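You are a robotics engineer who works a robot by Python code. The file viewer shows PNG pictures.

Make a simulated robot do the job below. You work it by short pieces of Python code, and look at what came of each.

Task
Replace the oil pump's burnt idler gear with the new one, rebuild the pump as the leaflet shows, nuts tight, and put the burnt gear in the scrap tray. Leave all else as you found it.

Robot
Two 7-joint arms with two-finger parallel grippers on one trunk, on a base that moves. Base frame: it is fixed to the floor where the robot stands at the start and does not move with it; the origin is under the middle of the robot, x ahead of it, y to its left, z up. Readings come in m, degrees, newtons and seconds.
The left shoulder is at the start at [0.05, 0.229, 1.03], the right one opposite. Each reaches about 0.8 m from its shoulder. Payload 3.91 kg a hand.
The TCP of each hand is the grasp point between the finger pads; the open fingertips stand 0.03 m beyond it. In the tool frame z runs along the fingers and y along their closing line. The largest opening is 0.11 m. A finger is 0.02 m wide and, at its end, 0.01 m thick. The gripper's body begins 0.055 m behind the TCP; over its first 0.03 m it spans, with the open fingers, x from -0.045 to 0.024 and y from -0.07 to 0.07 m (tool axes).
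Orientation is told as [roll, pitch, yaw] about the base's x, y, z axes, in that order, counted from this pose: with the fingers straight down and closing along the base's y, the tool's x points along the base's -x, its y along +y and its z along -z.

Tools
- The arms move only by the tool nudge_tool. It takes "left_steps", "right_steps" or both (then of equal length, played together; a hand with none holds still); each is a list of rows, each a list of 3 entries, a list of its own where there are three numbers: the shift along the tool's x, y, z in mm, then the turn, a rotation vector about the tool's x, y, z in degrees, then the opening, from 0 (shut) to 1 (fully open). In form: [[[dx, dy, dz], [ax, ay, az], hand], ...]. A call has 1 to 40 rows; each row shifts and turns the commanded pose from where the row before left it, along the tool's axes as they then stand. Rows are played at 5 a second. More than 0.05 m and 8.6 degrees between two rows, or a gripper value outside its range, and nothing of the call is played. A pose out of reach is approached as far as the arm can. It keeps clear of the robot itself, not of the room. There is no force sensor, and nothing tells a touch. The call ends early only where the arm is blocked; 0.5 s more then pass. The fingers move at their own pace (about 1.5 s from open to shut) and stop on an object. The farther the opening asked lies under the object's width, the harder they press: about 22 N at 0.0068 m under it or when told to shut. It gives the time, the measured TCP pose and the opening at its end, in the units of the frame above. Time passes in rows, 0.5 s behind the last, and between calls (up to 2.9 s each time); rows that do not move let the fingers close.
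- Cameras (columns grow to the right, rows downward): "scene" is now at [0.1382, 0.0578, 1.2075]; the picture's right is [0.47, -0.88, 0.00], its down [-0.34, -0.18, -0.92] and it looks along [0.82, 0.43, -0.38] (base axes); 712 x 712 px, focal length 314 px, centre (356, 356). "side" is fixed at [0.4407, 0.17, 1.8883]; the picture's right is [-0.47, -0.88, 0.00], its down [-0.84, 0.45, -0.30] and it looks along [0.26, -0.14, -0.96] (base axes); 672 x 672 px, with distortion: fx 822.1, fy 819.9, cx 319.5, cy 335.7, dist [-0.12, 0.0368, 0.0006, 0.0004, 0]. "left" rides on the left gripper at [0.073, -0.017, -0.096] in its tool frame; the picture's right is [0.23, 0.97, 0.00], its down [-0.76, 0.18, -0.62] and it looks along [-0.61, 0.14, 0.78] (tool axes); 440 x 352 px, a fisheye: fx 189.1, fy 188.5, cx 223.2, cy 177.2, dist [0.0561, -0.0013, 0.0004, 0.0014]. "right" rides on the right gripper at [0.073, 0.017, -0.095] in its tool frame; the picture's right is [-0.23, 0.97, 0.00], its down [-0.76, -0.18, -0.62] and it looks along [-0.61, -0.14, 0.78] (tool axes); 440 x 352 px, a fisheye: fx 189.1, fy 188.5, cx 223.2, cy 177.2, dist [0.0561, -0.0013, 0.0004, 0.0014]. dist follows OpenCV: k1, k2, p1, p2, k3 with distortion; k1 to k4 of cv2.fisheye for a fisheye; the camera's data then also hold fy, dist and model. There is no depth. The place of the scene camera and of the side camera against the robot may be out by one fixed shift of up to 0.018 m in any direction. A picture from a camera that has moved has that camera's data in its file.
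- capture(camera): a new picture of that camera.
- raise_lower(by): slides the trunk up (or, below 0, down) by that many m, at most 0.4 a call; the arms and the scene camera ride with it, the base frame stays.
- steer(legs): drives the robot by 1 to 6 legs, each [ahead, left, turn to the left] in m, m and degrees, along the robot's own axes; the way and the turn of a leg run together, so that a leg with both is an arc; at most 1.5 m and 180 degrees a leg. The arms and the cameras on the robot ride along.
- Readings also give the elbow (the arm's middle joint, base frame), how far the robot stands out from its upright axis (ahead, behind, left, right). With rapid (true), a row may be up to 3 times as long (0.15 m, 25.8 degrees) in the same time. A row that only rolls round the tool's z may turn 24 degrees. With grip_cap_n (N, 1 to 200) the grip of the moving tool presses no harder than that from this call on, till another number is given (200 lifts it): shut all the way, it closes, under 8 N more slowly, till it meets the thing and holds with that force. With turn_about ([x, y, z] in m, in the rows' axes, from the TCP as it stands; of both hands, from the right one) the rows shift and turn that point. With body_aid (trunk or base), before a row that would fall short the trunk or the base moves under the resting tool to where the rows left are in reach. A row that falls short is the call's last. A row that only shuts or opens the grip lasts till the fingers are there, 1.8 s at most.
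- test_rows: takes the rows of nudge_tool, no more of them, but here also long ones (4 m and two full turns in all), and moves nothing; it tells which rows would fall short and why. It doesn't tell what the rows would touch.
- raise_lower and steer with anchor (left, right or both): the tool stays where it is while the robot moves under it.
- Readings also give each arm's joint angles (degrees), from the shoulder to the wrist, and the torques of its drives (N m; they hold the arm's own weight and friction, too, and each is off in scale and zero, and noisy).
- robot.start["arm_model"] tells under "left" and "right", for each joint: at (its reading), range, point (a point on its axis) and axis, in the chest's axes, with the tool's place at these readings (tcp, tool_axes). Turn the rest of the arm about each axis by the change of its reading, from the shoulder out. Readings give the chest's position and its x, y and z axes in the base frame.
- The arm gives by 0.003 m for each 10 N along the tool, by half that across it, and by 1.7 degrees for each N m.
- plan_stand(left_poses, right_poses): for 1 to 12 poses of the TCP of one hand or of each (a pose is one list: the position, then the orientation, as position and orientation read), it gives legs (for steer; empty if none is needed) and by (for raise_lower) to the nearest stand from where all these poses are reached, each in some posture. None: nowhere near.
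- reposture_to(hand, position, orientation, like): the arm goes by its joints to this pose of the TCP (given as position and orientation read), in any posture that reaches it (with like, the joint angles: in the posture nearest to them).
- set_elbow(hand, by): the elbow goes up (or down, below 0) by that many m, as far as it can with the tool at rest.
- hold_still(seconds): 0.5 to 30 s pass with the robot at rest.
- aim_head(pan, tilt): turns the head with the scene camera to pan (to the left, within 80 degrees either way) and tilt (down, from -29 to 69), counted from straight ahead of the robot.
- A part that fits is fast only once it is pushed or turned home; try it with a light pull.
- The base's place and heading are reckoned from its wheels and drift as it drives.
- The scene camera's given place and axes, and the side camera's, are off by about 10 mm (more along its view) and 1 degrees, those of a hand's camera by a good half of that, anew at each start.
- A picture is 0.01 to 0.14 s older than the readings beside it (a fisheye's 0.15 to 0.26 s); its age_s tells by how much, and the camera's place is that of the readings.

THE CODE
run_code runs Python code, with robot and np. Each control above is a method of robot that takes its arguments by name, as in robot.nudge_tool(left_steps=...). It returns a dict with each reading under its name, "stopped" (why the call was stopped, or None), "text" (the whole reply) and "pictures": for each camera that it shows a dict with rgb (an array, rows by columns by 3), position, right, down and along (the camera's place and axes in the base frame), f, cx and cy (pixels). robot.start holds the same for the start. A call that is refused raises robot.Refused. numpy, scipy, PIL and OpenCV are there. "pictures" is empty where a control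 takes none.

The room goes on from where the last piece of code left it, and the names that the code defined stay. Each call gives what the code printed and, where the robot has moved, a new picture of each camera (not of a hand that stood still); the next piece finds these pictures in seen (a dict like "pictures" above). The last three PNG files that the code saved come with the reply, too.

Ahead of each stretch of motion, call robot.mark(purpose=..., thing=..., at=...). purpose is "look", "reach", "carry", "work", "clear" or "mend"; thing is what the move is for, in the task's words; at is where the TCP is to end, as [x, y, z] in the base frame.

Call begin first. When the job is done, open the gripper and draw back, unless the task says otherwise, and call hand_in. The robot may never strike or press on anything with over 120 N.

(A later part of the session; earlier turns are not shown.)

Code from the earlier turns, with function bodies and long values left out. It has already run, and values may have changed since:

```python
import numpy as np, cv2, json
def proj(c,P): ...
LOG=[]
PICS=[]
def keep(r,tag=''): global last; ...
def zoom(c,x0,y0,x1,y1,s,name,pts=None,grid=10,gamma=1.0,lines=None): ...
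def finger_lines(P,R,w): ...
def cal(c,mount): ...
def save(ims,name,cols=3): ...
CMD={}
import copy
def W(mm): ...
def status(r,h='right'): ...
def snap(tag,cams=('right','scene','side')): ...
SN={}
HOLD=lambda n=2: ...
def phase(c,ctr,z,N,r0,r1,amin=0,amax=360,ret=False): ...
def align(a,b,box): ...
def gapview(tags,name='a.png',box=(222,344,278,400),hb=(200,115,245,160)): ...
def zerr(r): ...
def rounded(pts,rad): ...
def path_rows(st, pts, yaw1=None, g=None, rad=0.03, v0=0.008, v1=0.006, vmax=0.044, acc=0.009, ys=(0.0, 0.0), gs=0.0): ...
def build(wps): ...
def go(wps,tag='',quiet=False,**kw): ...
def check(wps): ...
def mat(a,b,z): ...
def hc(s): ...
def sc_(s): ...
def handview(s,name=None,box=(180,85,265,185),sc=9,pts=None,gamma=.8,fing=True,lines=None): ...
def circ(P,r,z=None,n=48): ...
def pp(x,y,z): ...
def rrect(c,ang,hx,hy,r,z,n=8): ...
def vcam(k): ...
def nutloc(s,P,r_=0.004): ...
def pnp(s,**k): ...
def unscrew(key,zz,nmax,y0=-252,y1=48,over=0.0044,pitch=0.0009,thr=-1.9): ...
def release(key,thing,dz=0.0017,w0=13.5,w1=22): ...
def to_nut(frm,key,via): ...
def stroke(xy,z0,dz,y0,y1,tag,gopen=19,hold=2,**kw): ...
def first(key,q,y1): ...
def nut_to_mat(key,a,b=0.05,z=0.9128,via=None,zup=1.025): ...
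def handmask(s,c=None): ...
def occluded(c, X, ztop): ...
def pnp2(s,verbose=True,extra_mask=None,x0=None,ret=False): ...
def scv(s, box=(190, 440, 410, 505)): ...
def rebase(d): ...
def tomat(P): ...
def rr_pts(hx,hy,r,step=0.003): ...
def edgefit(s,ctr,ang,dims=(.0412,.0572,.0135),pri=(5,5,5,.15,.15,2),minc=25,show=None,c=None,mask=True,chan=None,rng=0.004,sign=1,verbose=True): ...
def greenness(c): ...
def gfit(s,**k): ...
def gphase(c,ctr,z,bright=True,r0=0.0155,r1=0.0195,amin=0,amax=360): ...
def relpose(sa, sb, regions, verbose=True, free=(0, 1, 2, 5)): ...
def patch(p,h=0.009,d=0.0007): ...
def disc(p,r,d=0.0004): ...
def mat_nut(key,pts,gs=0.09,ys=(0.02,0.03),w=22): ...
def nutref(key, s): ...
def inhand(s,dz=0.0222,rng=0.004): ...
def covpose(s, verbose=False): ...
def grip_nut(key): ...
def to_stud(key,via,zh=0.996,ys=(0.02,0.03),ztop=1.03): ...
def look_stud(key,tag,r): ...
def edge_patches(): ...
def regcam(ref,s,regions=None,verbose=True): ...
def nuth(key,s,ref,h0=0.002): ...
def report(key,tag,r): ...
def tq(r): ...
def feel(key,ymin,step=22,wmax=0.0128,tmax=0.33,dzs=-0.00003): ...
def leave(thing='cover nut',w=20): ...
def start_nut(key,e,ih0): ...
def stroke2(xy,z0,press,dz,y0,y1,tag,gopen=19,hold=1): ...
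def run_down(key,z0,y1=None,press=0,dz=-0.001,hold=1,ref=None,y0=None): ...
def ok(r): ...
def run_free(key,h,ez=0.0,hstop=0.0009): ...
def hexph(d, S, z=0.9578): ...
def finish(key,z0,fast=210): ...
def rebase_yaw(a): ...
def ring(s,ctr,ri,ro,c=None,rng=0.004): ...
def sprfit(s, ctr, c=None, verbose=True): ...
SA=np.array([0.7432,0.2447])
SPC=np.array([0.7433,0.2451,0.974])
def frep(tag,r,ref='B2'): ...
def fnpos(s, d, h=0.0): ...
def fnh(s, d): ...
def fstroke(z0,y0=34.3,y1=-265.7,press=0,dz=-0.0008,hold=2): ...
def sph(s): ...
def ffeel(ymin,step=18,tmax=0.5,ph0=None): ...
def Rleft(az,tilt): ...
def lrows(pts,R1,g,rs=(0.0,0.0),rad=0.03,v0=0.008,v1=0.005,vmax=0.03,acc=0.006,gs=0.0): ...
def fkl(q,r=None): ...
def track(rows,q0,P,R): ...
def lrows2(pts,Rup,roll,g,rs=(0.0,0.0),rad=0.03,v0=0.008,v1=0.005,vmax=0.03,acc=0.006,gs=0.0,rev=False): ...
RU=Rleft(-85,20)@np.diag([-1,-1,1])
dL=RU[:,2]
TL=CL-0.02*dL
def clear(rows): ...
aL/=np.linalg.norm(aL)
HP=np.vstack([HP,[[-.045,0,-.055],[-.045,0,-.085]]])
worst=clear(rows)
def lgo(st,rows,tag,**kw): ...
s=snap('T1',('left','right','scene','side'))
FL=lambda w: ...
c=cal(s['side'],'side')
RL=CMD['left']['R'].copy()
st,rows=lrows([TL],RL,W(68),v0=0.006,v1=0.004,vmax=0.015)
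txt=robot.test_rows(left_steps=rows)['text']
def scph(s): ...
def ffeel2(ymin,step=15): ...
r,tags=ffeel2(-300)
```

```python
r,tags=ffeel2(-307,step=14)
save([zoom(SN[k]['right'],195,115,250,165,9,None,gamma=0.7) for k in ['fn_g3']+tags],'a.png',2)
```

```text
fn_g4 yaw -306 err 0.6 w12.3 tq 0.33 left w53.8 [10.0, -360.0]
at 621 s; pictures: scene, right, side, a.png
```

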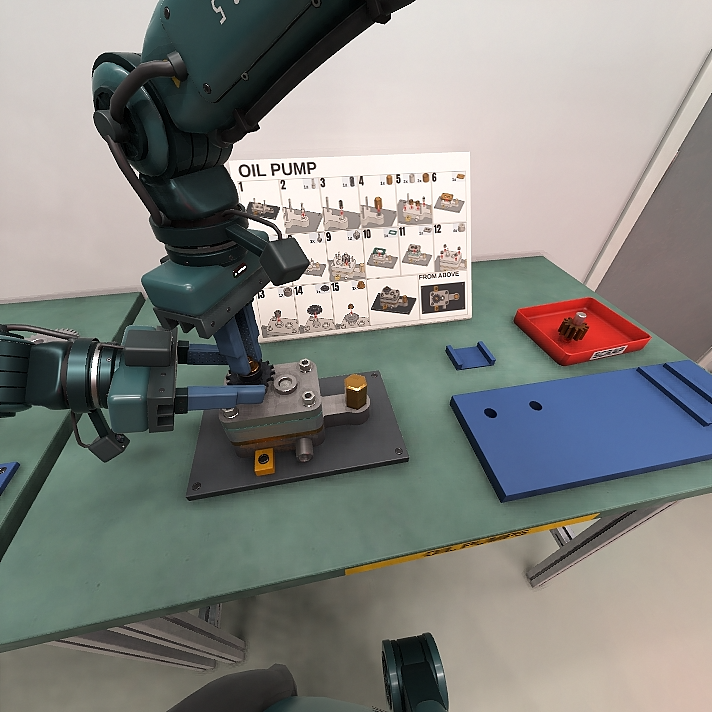

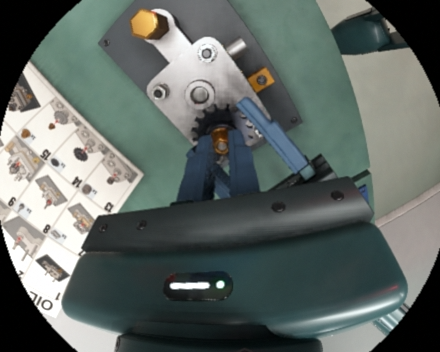

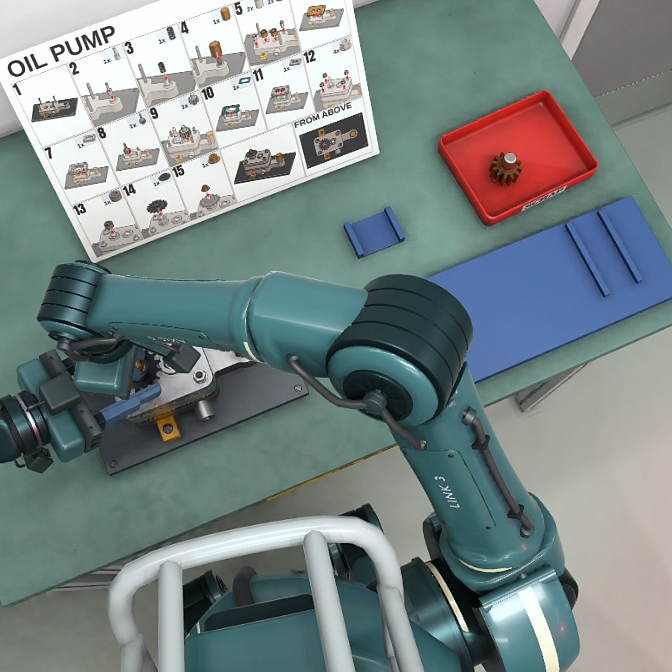

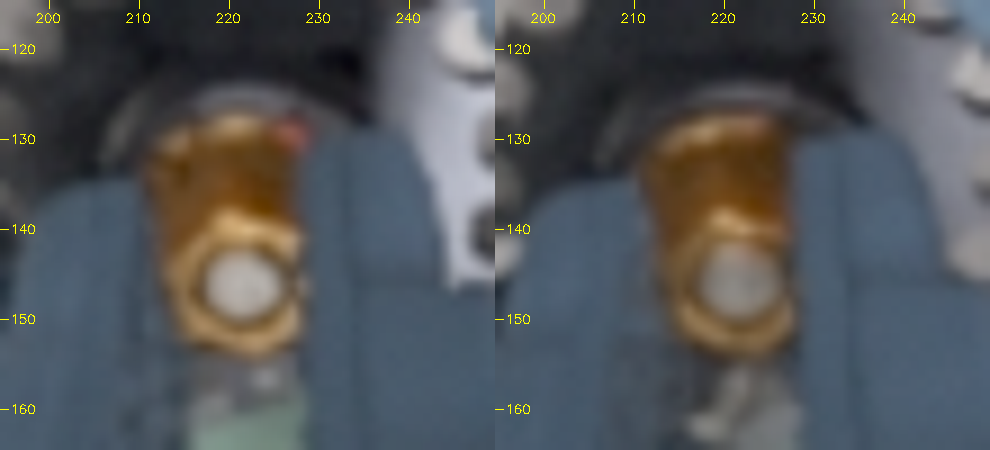

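```python
y0=CMD['right']['yaw']+60
r=go([dict(g=W(19),n=1),dict(yaw=y0,rmax=23.5),HOLD(1),dict(g=0,n=1),dict(yaw=y0-16,n=2)],'fn_h',quiet=True); s=snap('fn_h',('left','right','scene','side')); tags=['fn_h']
print('yaw %.0f err %.1f w%.1f tq %.2f'%(CMD['right']['yaw'],tq(r),r['right_gripper_width']*1000,r['right_joint torques'][6]),r['stopped'])
if ok(r): r,tg=ffeel2(-300,step=12); tags+=tg
save([zoom(SN[k]['right'],195,115,250,165,8,None,gamma=0.7) for k in tags],'a.png',3)
```

```text
yaw -262 err 0.6 w13.2 tq 0.34 None
at 624 s; pictures: scene, right, side, a.png
```

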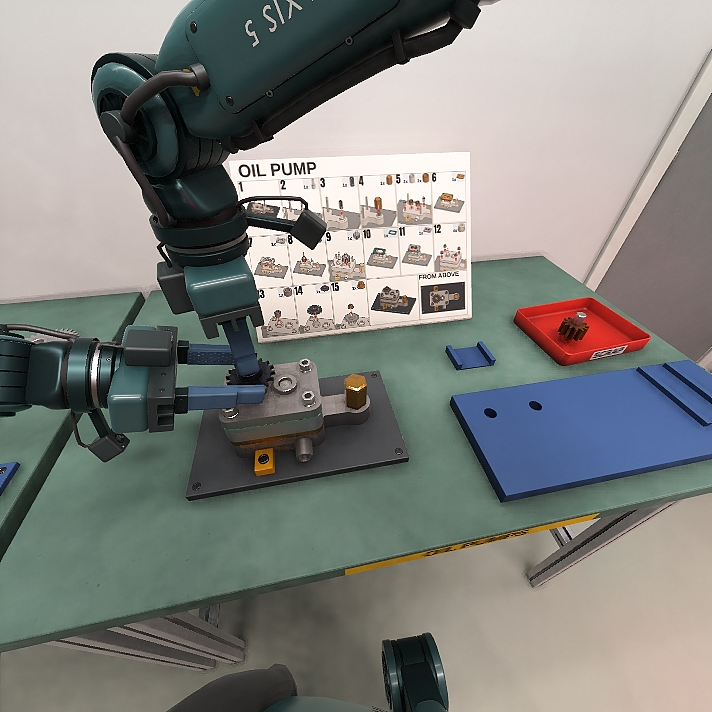

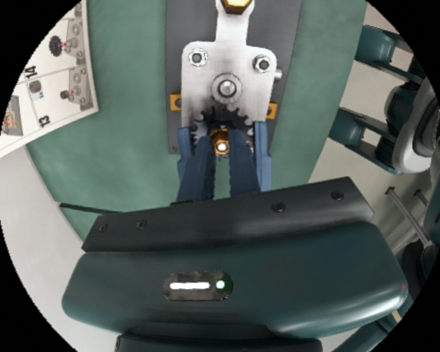

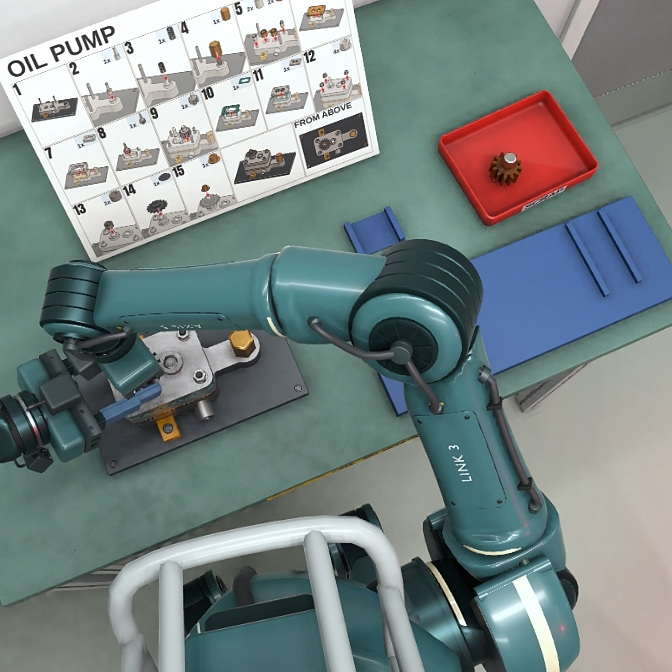

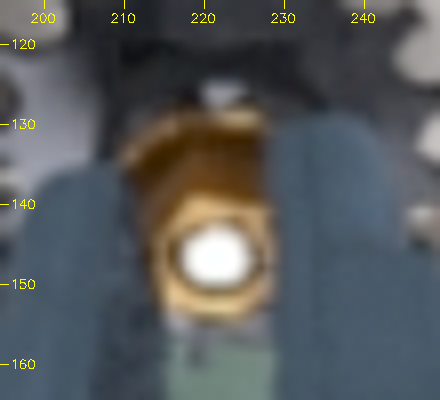

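```python
P0=CMD['right']['P'].copy(); PE=np.array([0.70,0.06,1.12])
robot.mark(purpose='clear',thing='oil pump',at=list(PE))
stR,rowsR=build([dict(g=W(24),n=1),dict(path=[[P0[0],P0[1],1.09],PE],yaw=-190,ys=(0.04,0.0),g=W(50),gs=0.05,rad=0.03,v0=0.006,v1=0.008)])
TL0=CMD['left']['P'].copy(); sv=copy.deepcopy(CMD['left']); CMD['left']['g']=W(74)
stL,rowsL=lrows([TL0-0.11*aL,TL0-0.17*aL+[0,0,0.06]],CMD['left']['R'].copy(),W(74),v0=0.006,v1=0.008,vmax=0.025); CMD['left']=sv
rowsL=[[[0,0,0],[0,0,0],W(74)]]+rowsL
n=max(len(rowsR),len(rowsL)); pad=lambda R_:R_+[[[0,0,0],[0,0,0],R_[-1][2]]]*(n-len(R_))
rowsR,rowsL=pad(rowsR),pad(rowsL); txt=robot.test_rows(left_steps=rowsL,right_steps=rowsR)['text']; print(n,txt[:300]); assert 'every row' in txt
r=robot.nudge_tool(left_steps=rowsL,right_steps=rowsR); CMD['right']=stR; CMD['left']=stL; keep(r,'U1'); LOG[-1][1]['cmd']=copy.deepcopy(CMD); status(r); status(r,'left')
s=snap('U1',('left','right','scene','side'))
first_=[p for p in PICS if p['tag']=='stand']
sc0=[p['c'] for p in first_ if p['cam']=='scene'][0]; sd0=[p['c'] for p in PICS if p['tag']=='start' and p['cam']=='side'][0]
save([zoom(sc0,195,335,390,490,4,None,gamma=0.8),zoom(s['scene'],195,335,390,490,4,None,gamma=0.8)],'a.png',2)
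save([zoom(sd0,90,305,270,450,4.3,None),zoom(s['side'],90,305,270,450,4.3,None)],'b.png',2)
save([sd0['rgb'],s['side']['rgb']],'c.png',2)
```

```text
13 every row is in reach
t627.3 r P[0.7015 0.0611 1.1179] err_mm[ 1.5  1.1 -2.1] err_deg[ 0.  -0.4  0.4] w50.0 q[ 142   36 -116  103  -50   90   62]
t627.3 l P[0.7292 0.4332 1.0687] err_mm[ 2.   0.1 -0.8] err_deg[-0.   0.1  0.3] w73.7 q[-13 132  -6 117  30  56  62]
at 627 s; pictures: scene, right, left, side, a.png, b.png, c.png
```

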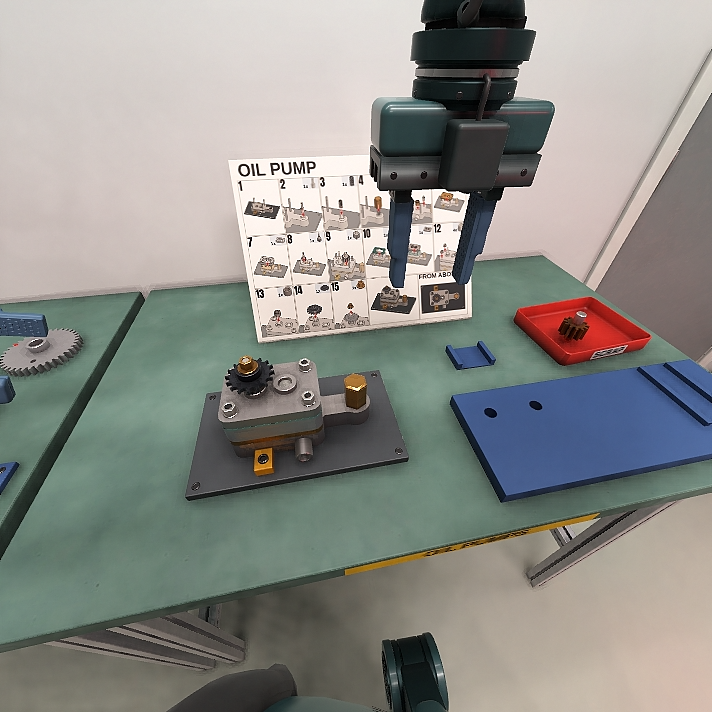

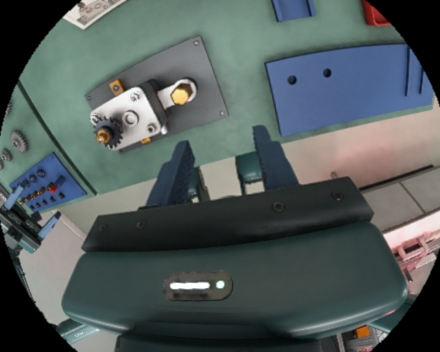

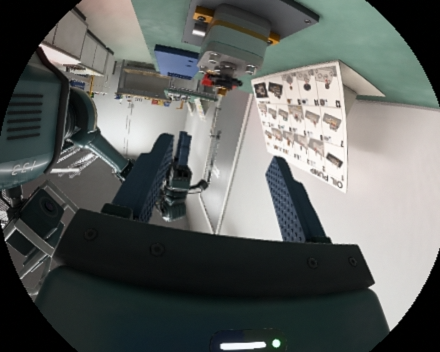

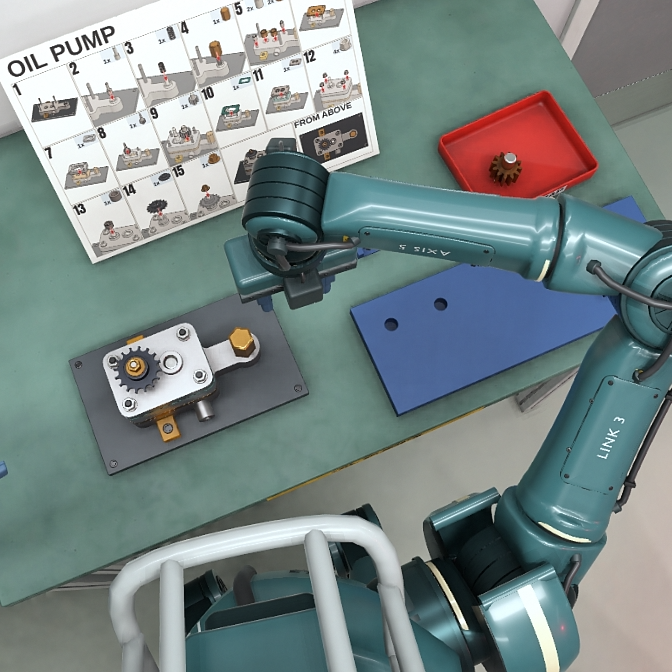

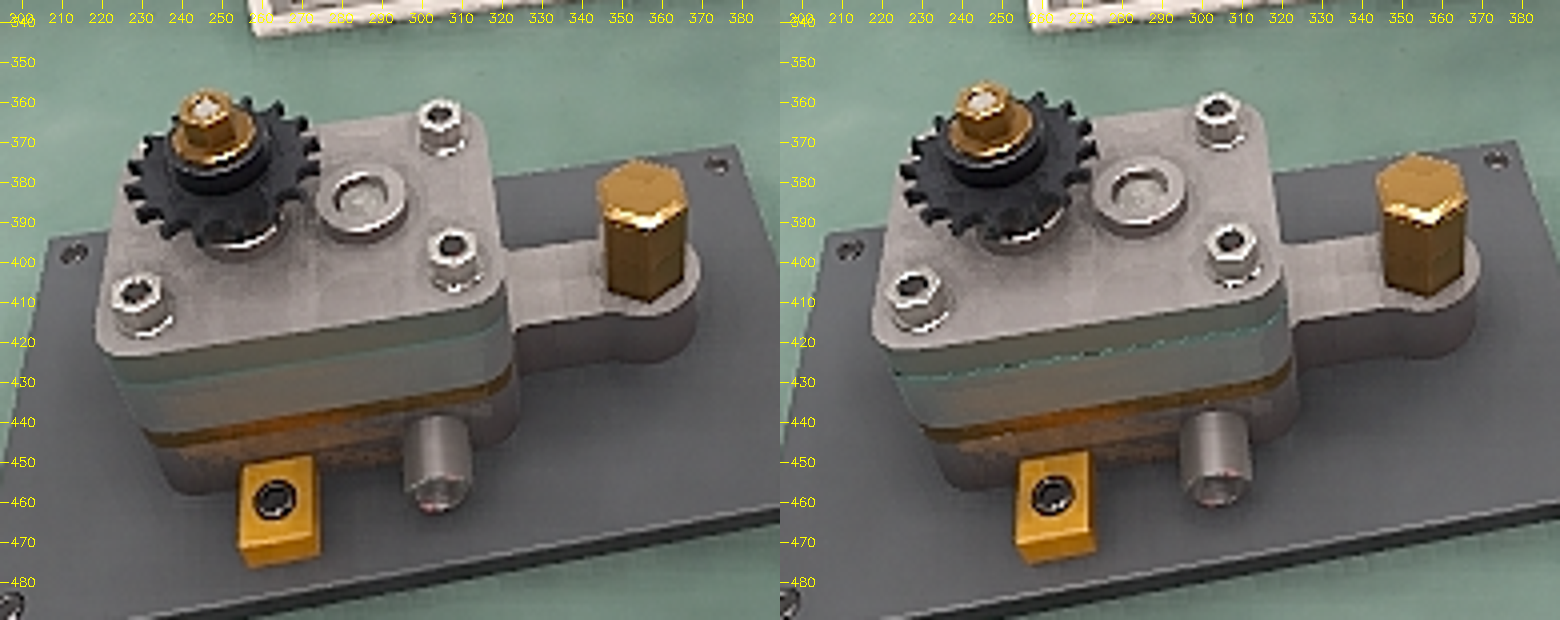

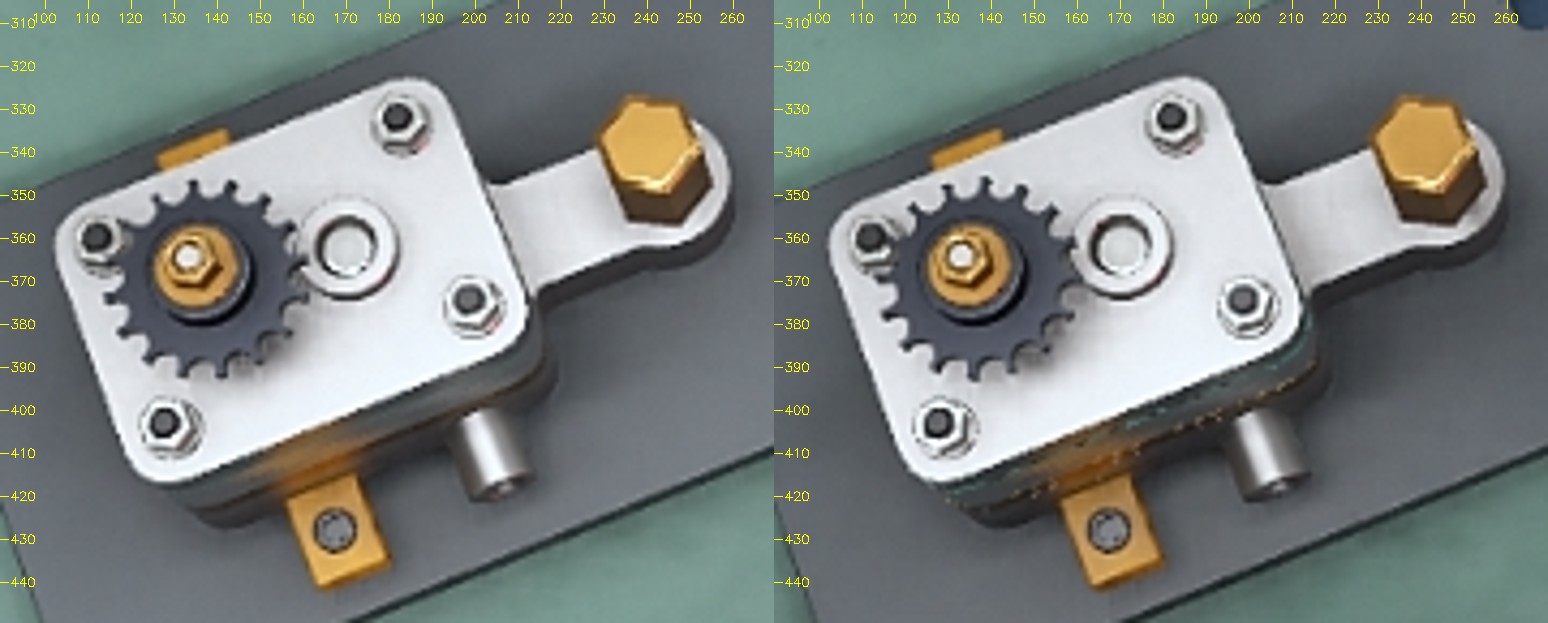

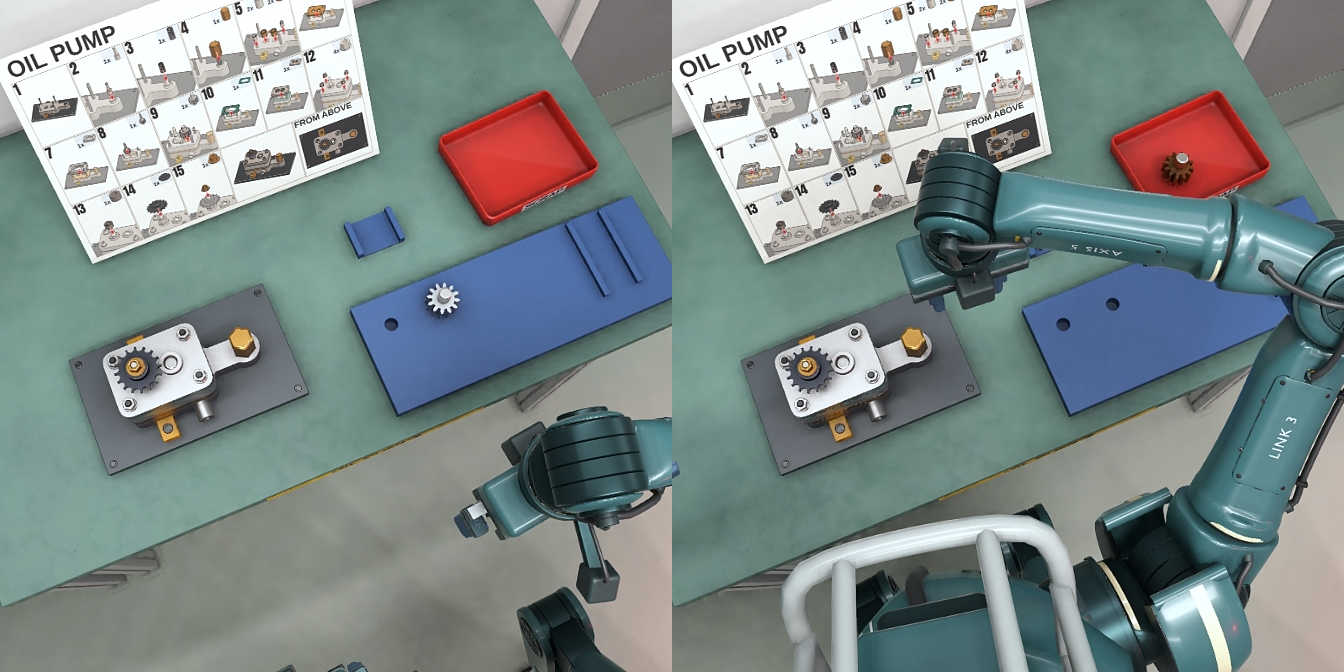

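Request:
hand_in()

```text
Handed in.
```

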